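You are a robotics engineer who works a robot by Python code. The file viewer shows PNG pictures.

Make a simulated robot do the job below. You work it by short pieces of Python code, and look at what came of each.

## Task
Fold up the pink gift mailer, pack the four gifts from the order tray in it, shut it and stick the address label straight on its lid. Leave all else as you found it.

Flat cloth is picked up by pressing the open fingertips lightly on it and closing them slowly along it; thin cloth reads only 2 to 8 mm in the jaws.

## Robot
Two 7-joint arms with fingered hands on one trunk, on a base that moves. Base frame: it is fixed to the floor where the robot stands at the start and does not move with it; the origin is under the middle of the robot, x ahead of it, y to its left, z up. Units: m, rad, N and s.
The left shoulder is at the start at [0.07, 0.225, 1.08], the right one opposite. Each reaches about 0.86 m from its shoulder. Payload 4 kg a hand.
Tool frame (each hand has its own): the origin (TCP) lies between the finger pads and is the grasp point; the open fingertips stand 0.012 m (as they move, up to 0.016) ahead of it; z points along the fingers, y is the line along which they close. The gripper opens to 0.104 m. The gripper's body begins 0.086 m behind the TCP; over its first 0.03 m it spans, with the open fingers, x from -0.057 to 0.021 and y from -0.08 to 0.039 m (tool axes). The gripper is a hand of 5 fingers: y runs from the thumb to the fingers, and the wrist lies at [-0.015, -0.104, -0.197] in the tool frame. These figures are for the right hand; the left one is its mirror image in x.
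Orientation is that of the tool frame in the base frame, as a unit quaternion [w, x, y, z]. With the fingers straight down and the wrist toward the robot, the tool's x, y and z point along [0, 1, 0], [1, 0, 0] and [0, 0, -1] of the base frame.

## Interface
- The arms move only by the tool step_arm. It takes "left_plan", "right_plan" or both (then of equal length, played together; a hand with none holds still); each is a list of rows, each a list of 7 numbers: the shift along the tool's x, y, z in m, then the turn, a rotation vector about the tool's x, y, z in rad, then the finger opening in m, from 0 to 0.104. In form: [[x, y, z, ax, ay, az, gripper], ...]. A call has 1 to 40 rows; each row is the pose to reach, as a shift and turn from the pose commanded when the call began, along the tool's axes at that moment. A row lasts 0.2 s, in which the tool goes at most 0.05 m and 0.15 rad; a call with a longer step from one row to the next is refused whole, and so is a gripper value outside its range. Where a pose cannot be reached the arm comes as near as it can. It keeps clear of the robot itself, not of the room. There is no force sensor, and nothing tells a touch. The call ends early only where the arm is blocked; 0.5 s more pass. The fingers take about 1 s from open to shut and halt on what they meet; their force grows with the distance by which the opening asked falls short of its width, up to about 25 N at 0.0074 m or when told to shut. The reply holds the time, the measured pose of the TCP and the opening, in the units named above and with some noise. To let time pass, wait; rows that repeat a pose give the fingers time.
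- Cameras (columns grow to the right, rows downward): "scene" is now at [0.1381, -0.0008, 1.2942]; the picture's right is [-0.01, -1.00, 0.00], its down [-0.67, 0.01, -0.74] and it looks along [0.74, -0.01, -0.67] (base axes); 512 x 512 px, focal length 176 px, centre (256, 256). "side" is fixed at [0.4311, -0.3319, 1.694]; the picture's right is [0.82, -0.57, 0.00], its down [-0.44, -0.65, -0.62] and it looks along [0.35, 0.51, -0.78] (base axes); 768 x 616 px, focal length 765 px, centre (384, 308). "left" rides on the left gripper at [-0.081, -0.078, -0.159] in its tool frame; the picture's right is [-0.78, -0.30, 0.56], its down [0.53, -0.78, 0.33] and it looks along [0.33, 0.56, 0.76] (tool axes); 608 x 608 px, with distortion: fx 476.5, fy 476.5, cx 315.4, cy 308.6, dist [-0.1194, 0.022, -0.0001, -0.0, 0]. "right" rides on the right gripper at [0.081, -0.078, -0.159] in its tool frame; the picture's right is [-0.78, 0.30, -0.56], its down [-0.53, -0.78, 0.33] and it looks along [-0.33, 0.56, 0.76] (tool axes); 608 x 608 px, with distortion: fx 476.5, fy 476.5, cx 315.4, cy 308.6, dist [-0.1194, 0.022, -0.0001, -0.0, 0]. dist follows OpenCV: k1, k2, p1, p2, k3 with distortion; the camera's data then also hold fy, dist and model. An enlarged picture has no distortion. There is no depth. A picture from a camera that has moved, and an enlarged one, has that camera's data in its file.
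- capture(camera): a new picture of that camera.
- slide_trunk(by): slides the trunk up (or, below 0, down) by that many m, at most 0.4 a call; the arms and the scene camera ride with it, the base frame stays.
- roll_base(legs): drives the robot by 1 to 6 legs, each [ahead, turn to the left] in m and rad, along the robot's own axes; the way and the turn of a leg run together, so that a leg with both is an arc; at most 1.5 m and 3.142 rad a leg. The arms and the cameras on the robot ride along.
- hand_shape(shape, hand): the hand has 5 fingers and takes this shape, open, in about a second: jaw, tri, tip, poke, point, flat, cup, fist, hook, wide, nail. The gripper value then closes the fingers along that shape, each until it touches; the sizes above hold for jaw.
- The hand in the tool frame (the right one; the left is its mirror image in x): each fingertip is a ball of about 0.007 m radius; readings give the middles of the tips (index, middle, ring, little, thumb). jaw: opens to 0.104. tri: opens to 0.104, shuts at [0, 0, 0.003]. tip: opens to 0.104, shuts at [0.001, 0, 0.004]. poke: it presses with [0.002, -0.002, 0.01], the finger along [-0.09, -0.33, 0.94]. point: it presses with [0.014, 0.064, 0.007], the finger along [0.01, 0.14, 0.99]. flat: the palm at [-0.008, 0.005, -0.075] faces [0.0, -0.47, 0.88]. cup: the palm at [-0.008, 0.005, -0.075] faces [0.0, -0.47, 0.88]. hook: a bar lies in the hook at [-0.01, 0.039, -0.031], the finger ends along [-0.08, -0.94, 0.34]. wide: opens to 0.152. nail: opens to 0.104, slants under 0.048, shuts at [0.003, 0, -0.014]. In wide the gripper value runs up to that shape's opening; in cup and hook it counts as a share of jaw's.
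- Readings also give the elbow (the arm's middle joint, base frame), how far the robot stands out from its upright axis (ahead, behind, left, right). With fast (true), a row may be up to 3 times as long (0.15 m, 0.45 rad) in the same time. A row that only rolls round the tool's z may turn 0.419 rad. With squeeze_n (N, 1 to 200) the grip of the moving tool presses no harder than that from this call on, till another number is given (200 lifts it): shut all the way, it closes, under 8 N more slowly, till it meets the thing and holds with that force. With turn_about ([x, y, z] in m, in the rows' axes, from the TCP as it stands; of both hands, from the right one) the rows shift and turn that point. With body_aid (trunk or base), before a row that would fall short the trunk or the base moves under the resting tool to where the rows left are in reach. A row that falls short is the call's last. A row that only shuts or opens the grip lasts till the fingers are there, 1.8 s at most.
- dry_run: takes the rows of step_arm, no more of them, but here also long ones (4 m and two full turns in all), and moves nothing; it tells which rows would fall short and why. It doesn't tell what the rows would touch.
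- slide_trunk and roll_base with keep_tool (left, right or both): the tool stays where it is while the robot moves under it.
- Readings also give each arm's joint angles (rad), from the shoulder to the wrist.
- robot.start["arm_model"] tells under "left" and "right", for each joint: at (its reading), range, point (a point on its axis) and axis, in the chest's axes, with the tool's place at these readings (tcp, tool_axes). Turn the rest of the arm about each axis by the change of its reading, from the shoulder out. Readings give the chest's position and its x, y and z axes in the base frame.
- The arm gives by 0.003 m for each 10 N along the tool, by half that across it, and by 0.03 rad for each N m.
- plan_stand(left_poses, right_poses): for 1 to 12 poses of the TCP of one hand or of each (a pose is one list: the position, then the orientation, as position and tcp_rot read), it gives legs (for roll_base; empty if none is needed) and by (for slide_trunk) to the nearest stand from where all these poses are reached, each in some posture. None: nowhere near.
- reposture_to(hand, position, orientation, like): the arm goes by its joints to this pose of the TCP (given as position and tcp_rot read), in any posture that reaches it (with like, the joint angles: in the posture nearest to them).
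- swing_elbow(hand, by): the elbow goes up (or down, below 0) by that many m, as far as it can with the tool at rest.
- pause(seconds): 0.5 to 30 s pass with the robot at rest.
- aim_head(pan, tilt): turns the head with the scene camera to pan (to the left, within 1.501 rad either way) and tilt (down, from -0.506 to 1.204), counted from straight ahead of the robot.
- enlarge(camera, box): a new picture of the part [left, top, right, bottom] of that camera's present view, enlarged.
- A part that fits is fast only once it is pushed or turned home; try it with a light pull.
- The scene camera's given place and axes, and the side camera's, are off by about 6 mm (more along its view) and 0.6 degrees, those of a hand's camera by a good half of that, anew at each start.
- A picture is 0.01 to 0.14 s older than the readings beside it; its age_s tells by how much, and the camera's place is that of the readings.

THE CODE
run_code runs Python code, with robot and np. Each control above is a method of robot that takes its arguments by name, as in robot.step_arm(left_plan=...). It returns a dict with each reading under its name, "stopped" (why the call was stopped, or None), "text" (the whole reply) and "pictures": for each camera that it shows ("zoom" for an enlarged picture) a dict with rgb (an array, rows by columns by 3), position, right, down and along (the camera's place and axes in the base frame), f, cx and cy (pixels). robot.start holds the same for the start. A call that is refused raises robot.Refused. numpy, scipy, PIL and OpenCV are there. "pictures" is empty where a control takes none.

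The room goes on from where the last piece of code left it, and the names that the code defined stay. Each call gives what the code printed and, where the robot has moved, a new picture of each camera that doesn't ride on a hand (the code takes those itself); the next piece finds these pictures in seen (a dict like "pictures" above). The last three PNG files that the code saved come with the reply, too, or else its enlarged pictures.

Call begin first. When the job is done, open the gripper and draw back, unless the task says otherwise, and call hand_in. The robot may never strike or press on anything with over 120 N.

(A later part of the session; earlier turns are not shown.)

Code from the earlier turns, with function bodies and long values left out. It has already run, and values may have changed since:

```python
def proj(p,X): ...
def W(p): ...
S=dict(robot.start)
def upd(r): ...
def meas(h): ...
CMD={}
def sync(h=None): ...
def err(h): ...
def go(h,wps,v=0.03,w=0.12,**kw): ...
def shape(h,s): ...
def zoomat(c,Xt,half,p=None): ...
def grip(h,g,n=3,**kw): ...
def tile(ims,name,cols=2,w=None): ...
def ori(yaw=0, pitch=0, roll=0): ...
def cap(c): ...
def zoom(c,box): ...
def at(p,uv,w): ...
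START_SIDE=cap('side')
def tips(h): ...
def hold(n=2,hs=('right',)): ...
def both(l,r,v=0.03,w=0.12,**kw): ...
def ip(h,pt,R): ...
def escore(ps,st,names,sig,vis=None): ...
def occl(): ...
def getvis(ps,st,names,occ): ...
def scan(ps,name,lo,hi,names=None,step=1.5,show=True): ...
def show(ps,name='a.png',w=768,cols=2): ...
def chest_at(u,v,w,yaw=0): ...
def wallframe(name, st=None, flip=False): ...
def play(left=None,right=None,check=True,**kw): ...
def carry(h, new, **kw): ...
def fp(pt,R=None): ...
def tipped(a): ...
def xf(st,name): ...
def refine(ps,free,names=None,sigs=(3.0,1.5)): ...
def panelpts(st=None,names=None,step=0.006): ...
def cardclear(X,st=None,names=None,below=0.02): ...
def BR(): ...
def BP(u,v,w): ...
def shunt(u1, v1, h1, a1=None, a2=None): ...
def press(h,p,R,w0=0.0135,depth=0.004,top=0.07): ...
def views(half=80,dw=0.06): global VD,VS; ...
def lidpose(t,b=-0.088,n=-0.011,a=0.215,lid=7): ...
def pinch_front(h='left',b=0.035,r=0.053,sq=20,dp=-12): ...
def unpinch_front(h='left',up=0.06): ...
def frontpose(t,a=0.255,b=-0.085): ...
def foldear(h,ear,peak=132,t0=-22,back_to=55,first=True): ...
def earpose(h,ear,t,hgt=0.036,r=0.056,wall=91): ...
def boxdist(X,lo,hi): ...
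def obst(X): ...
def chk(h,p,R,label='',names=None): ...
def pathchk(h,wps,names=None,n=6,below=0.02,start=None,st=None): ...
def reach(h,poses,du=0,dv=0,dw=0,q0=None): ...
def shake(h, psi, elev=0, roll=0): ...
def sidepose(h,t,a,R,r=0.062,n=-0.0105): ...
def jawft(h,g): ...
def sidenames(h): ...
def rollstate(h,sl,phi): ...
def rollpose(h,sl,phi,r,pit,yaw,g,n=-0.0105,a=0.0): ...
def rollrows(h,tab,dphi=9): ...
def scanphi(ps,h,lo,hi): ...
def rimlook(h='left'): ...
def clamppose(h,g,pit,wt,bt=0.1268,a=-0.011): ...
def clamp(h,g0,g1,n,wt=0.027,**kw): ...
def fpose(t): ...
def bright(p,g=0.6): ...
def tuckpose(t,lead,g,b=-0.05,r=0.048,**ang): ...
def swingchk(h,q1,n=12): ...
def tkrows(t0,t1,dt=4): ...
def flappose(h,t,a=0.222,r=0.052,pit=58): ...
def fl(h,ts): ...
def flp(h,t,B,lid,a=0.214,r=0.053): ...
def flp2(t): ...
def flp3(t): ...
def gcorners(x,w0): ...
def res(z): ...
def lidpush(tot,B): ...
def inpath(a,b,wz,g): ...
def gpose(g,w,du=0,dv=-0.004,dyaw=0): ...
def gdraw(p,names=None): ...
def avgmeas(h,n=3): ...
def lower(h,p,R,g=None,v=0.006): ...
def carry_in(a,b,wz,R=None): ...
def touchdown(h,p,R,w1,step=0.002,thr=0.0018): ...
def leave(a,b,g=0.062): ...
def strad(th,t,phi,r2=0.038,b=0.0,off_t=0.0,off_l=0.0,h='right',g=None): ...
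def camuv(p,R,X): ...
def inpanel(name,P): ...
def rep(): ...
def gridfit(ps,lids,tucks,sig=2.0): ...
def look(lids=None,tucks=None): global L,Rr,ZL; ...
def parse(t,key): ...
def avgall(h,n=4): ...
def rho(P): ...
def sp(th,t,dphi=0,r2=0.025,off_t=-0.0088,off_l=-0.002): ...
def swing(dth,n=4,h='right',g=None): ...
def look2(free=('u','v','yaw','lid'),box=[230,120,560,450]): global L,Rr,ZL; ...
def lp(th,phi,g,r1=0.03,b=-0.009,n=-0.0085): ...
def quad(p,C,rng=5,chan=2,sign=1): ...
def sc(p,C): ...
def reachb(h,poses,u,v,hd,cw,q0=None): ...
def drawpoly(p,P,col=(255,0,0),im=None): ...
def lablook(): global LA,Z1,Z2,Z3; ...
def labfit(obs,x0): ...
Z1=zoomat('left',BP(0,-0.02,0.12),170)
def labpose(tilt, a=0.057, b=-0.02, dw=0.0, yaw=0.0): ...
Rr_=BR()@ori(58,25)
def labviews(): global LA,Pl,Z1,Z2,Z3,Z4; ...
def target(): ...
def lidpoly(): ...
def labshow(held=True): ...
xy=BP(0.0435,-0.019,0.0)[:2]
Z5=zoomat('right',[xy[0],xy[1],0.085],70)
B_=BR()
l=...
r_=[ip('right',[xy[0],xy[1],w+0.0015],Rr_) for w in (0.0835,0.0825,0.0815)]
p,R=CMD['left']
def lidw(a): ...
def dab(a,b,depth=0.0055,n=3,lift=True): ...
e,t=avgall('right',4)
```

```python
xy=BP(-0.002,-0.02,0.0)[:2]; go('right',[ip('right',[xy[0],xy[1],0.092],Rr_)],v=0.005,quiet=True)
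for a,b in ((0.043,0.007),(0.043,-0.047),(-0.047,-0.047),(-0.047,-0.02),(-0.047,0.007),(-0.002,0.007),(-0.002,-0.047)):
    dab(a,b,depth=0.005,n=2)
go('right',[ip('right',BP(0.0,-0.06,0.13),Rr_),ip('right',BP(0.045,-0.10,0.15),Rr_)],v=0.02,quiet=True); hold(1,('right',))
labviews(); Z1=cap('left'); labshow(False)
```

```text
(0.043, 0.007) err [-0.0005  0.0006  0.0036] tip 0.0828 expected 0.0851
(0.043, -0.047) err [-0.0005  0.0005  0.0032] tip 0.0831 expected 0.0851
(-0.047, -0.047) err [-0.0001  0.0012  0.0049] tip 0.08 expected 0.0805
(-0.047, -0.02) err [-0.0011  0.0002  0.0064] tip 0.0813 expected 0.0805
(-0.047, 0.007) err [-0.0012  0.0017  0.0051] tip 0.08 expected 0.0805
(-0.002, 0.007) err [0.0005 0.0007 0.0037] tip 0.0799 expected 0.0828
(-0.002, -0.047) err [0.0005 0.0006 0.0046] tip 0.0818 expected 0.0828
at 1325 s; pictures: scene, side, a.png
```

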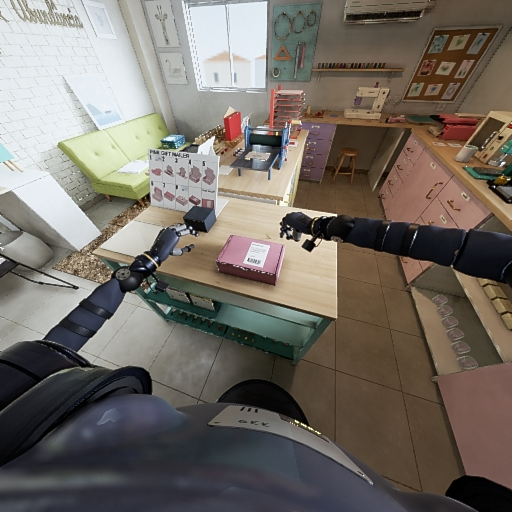

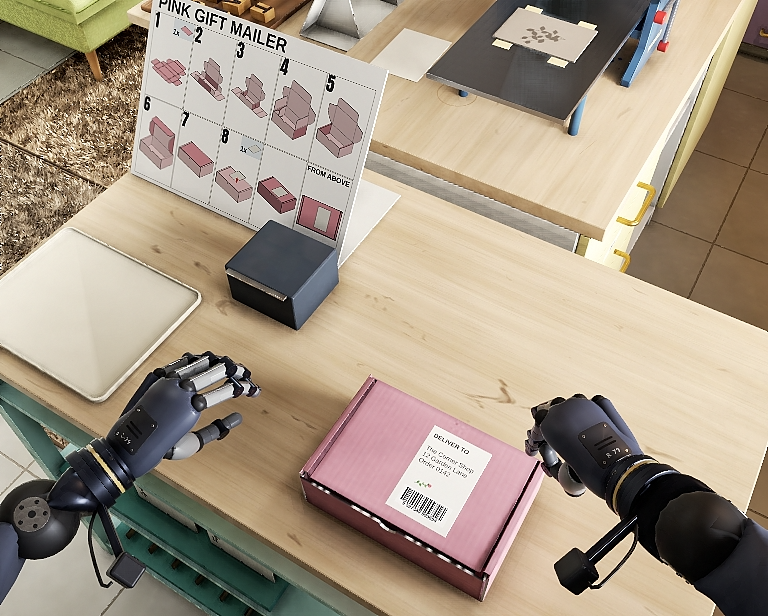

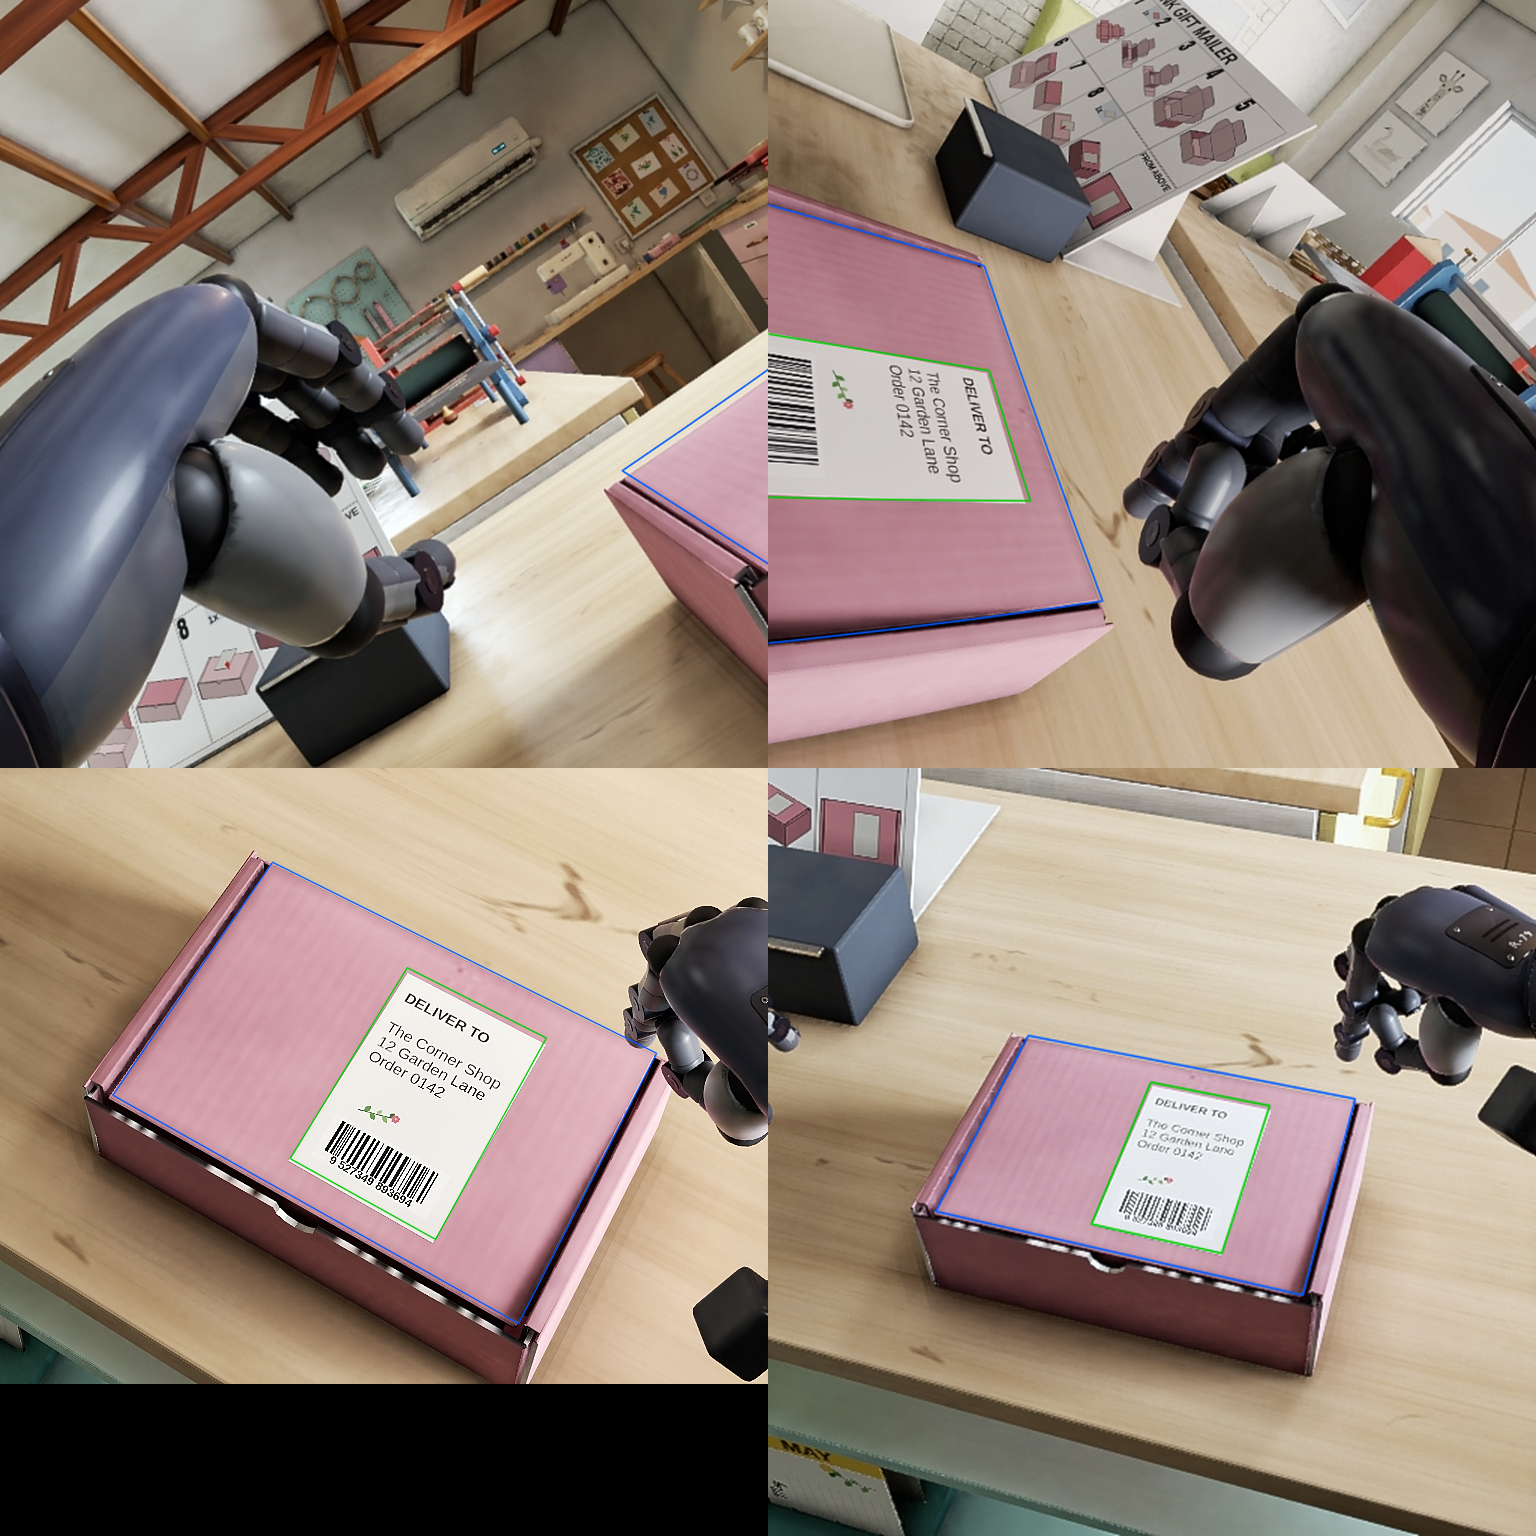

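```python
def labmeas():
    z=zoom('side',[290,365,560,615])
    q=quad(z,proj(z,W(target()+[-0.001,0,-0.0025])),rng=7,chan=1)
    P=np.array([at(z,q[i],lidw(a)+0.0005) for i,a in enumerate((0.055,0.055,-0.059,-0.059))])
    refine([z],['u','v','yaw'],names=['floor','F','SL','SR','B'],sigs=(1.5,))
    Q=inpanel('floor',P); d=(Q[0]+Q[1]-Q[2]-Q[3]); e=(Q[0]+Q[3]-Q[1]-Q[2])
    print('label in table',P.mean(0),'in box',Q.mean(0)[:2],'yaw',round(np.degrees(np.arctan2(d[1],d[0])),2),round(np.degrees(np.arctan2(-e[0],e[1])),2)); return z
z0=labmeas()
xy=BP(-0.004,-0.02,0.0)[:2]; w0=lidw(0)+0.0072
go('right',[ip('right',[xy[0],xy[1],w0+0.03],Rr_),ip('right',[xy[0],xy[1],w0+0.006],Rr_)],v=0.015,quiet=True)
go('right',[ip('right',[xy[0],xy[1],w0-0.0035],Rr_)],v=0.002,quiet=True); e,t=avgall('right',2); print(e,t[0])
go('right',[ip('right',[xy[0]+0.005,xy[1],w0-0.0033],Rr_)],v=0.001,quiet=True); e,t=avgall('right',2); print(e,t[0])
go('right',[ip('right',[xy[0]+0.005,xy[1],w0+0.01],Rr_)],v=0.005,quiet=True)
go('right',[ip('right',BP(0.0,-0.06,0.13),Rr_),ip('right',BP(0.03,-0.16,0.17),Rr_)],v=0.025,quiet=True); hold(1,('right',))
z1=labmeas(); tile([z0,z1],'a.png',w=700)
```

```text
{'u': -0.0689, 'v': 0.0076, 'yaw': -0.1}
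label in table [-0.07   -0.0124  0.0761] in box [-0.001  -0.0199] yaw -0.79 -0.57
[-0.0005  0.0013  0.0035] [-0.0727 -0.0121  0.0822]
[-0.001   0.0017  0.0023] [-0.0682 -0.0107  0.0816]
{'u': -0.0689, 'v': 0.0075, 'yaw': -0.1}
label in table [-0.07   -0.0124  0.0761] in box [-0.0011 -0.0199] yaw -0.81 -0.54
at 1336 s; pictures: scene, side, a.png
```

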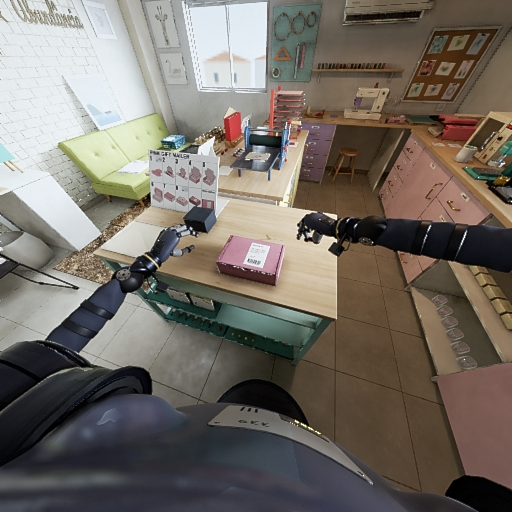

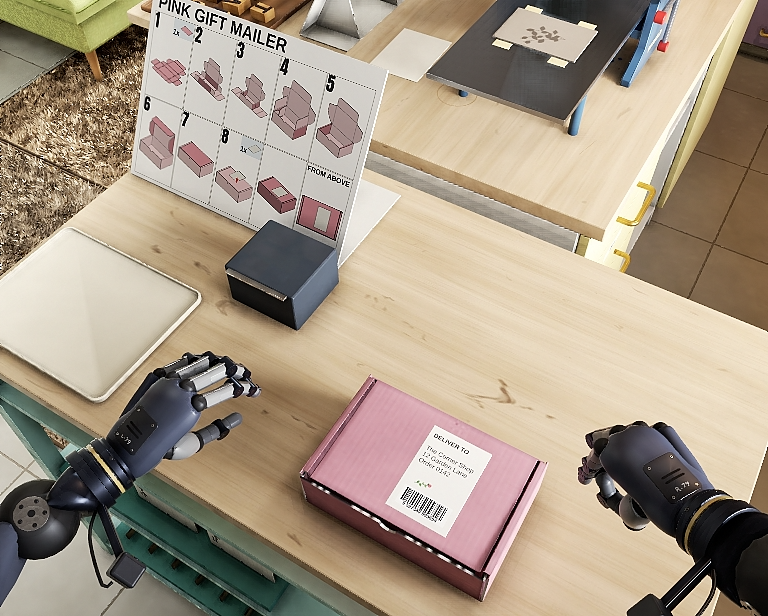

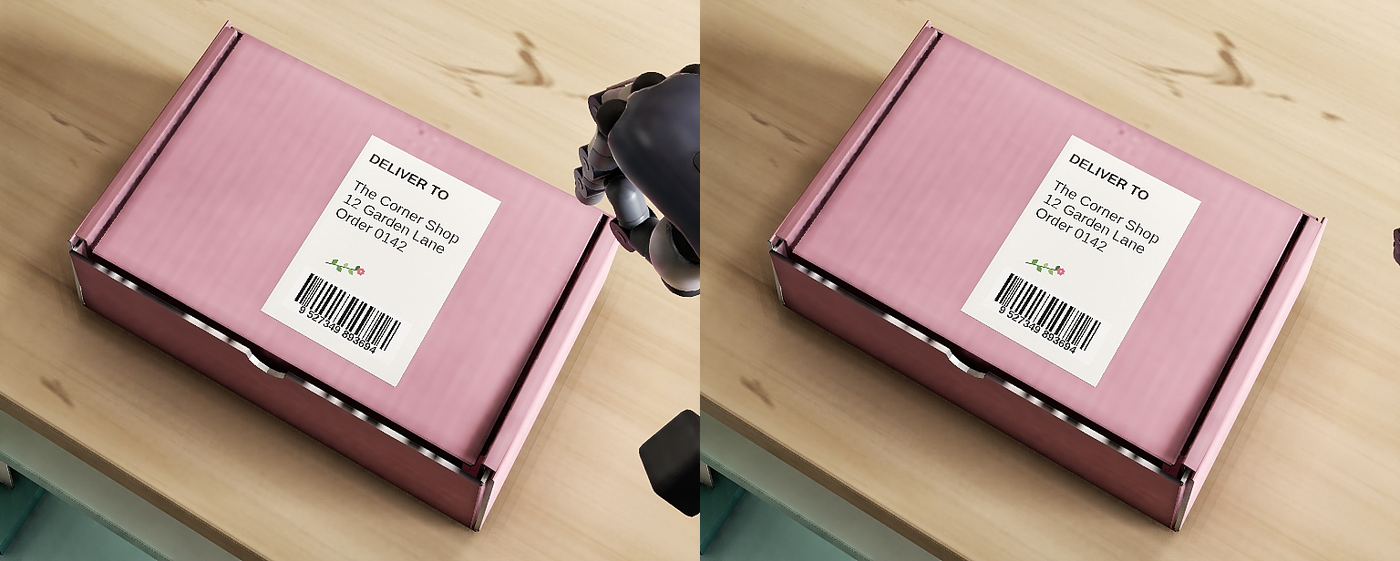

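```python
go('right',[(np.array([-0.12,-0.30,0.22]),ori(35,25))],v=0.03,quiet=True)
shape('right','jaw'); sync('right'); grip('right',0.09,n=3)
go('left',[(np.array([-0.17,0.23,0.22]),ori(-10,55),0.09)],v=0.03,quiet=True)
r=upd(robot.roll_base(legs=[[-0.2,0]])); sync(); print(r['stopped'],meas('left')[0],meas('right')[0])
upd(robot.pause(seconds=20))
z2=labmeas(); sd=cap('side'); views(half=55)
refine([z2,VS],['lid'],names=['lid'],sigs=(1.5,))
s0=START_SIDE['rgb'] if isinstance(START_SIDE,dict) else START_SIDE
tile([s0,sd,z2,VS],'a.png',w=768)
```

```text
None [-0.3774  0.223   0.2203] [-0.3288 -0.3106  0.2216]
{'u': -0.0689, 'v': 0.0076, 'yaw': -0.1}
label in table [-0.07   -0.0123  0.0761] in box [-0.0011 -0.0199] yaw -0.81 -0.55
{'lid': 94.2}
at 1363 s; pictures: scene, side, a.png
```

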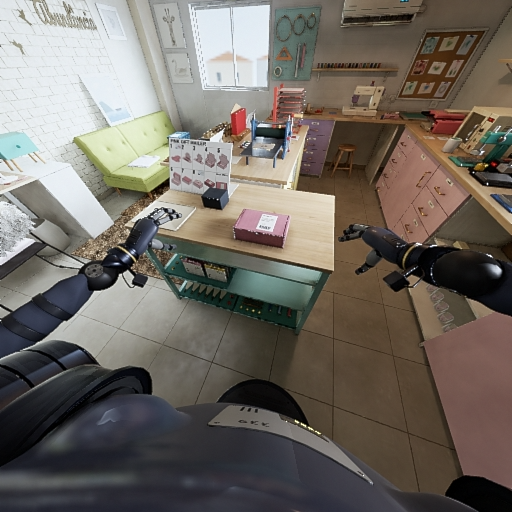

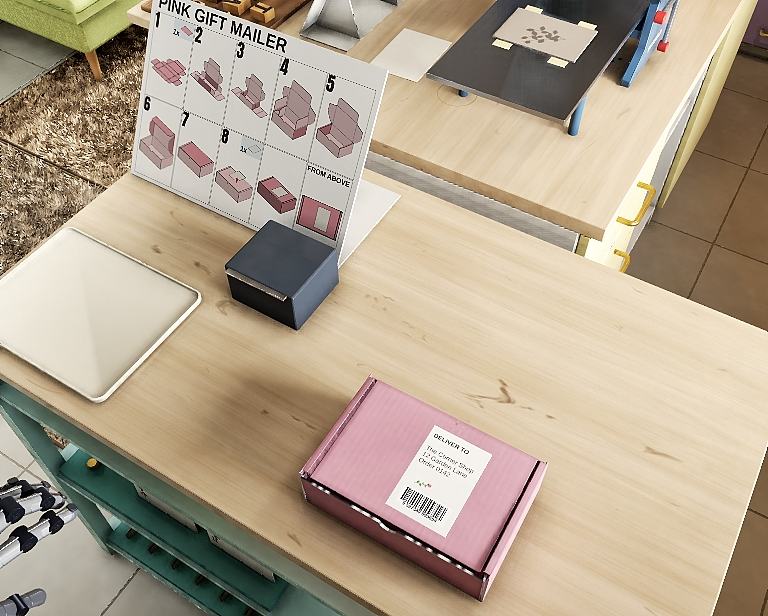

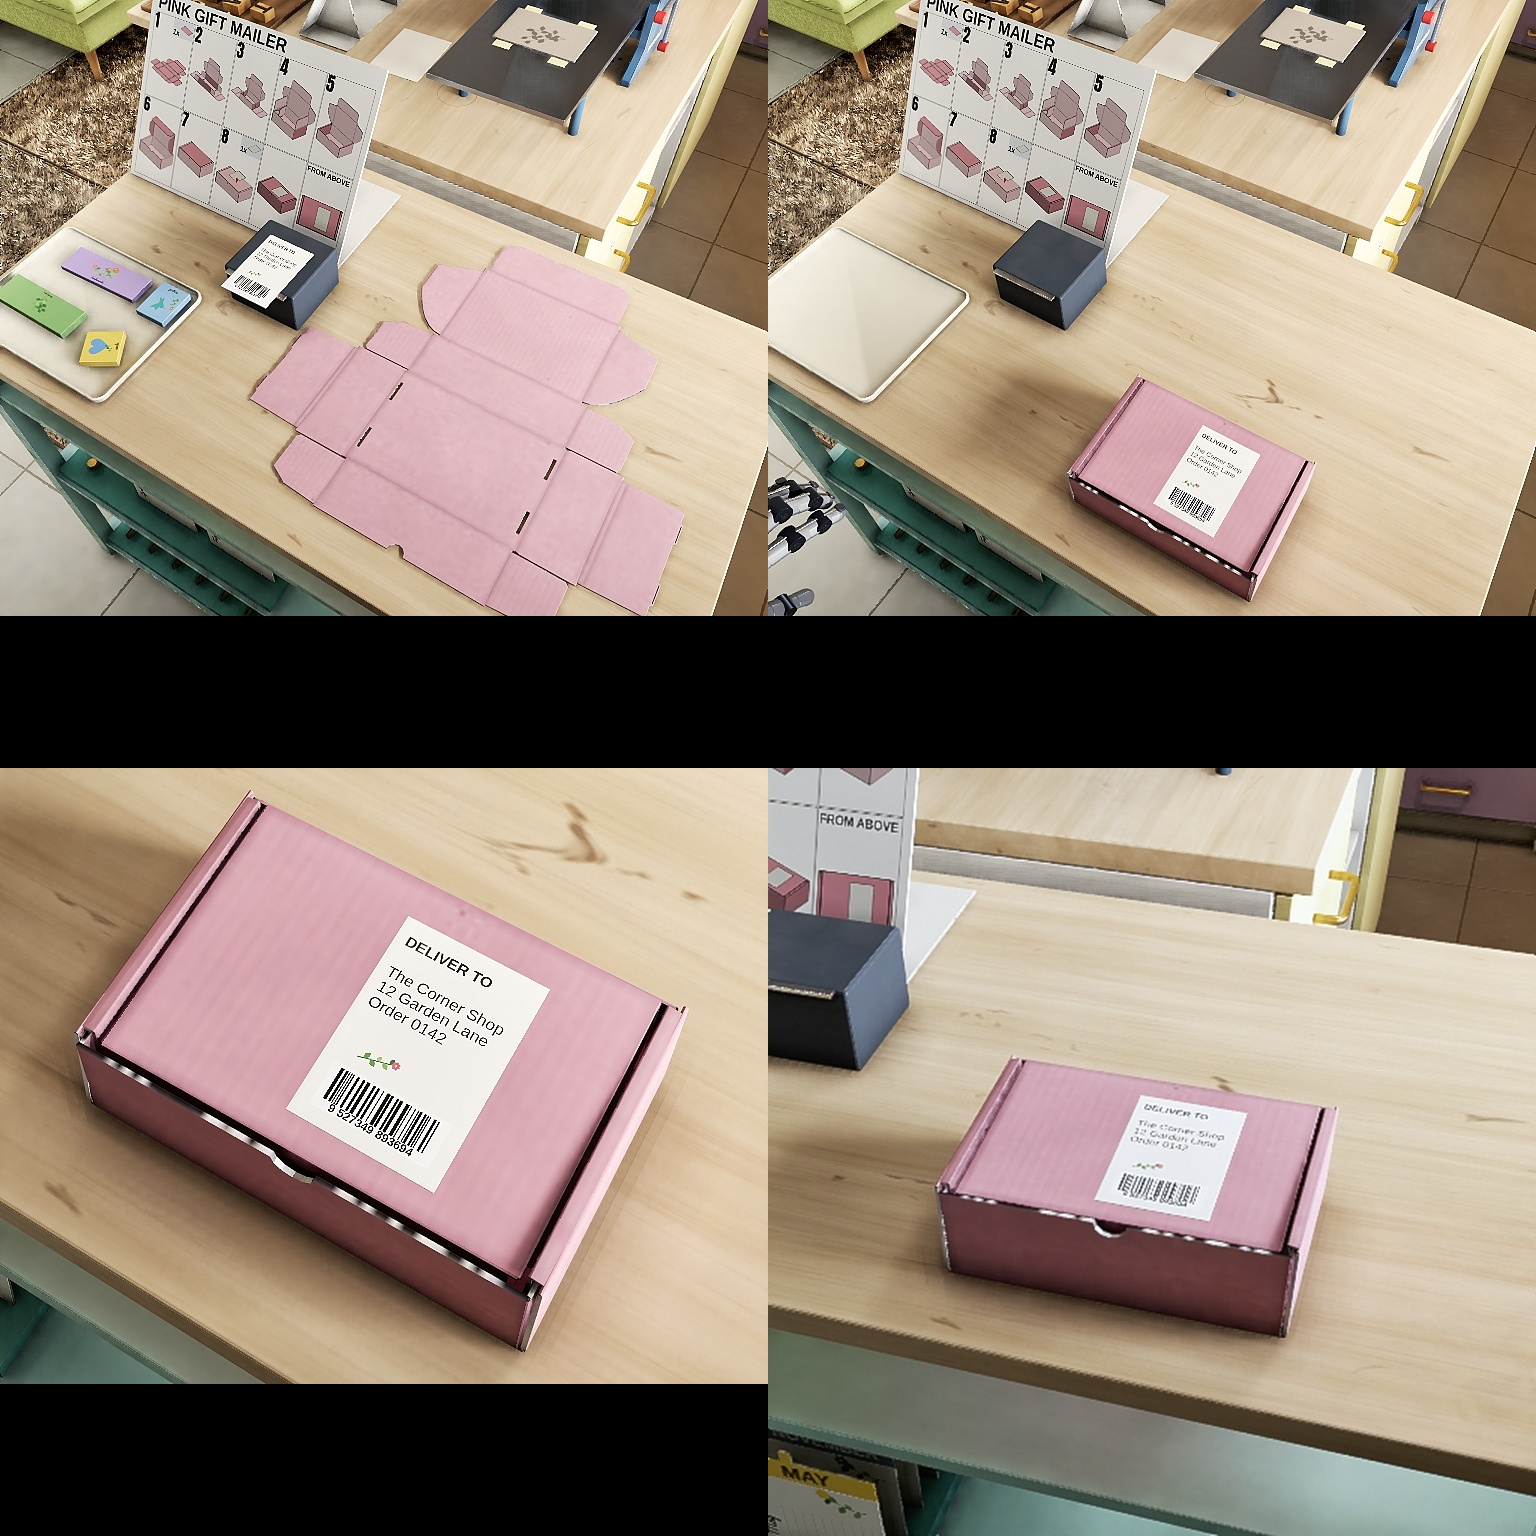

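Request:
hand_in()

```text
Handed in.
```

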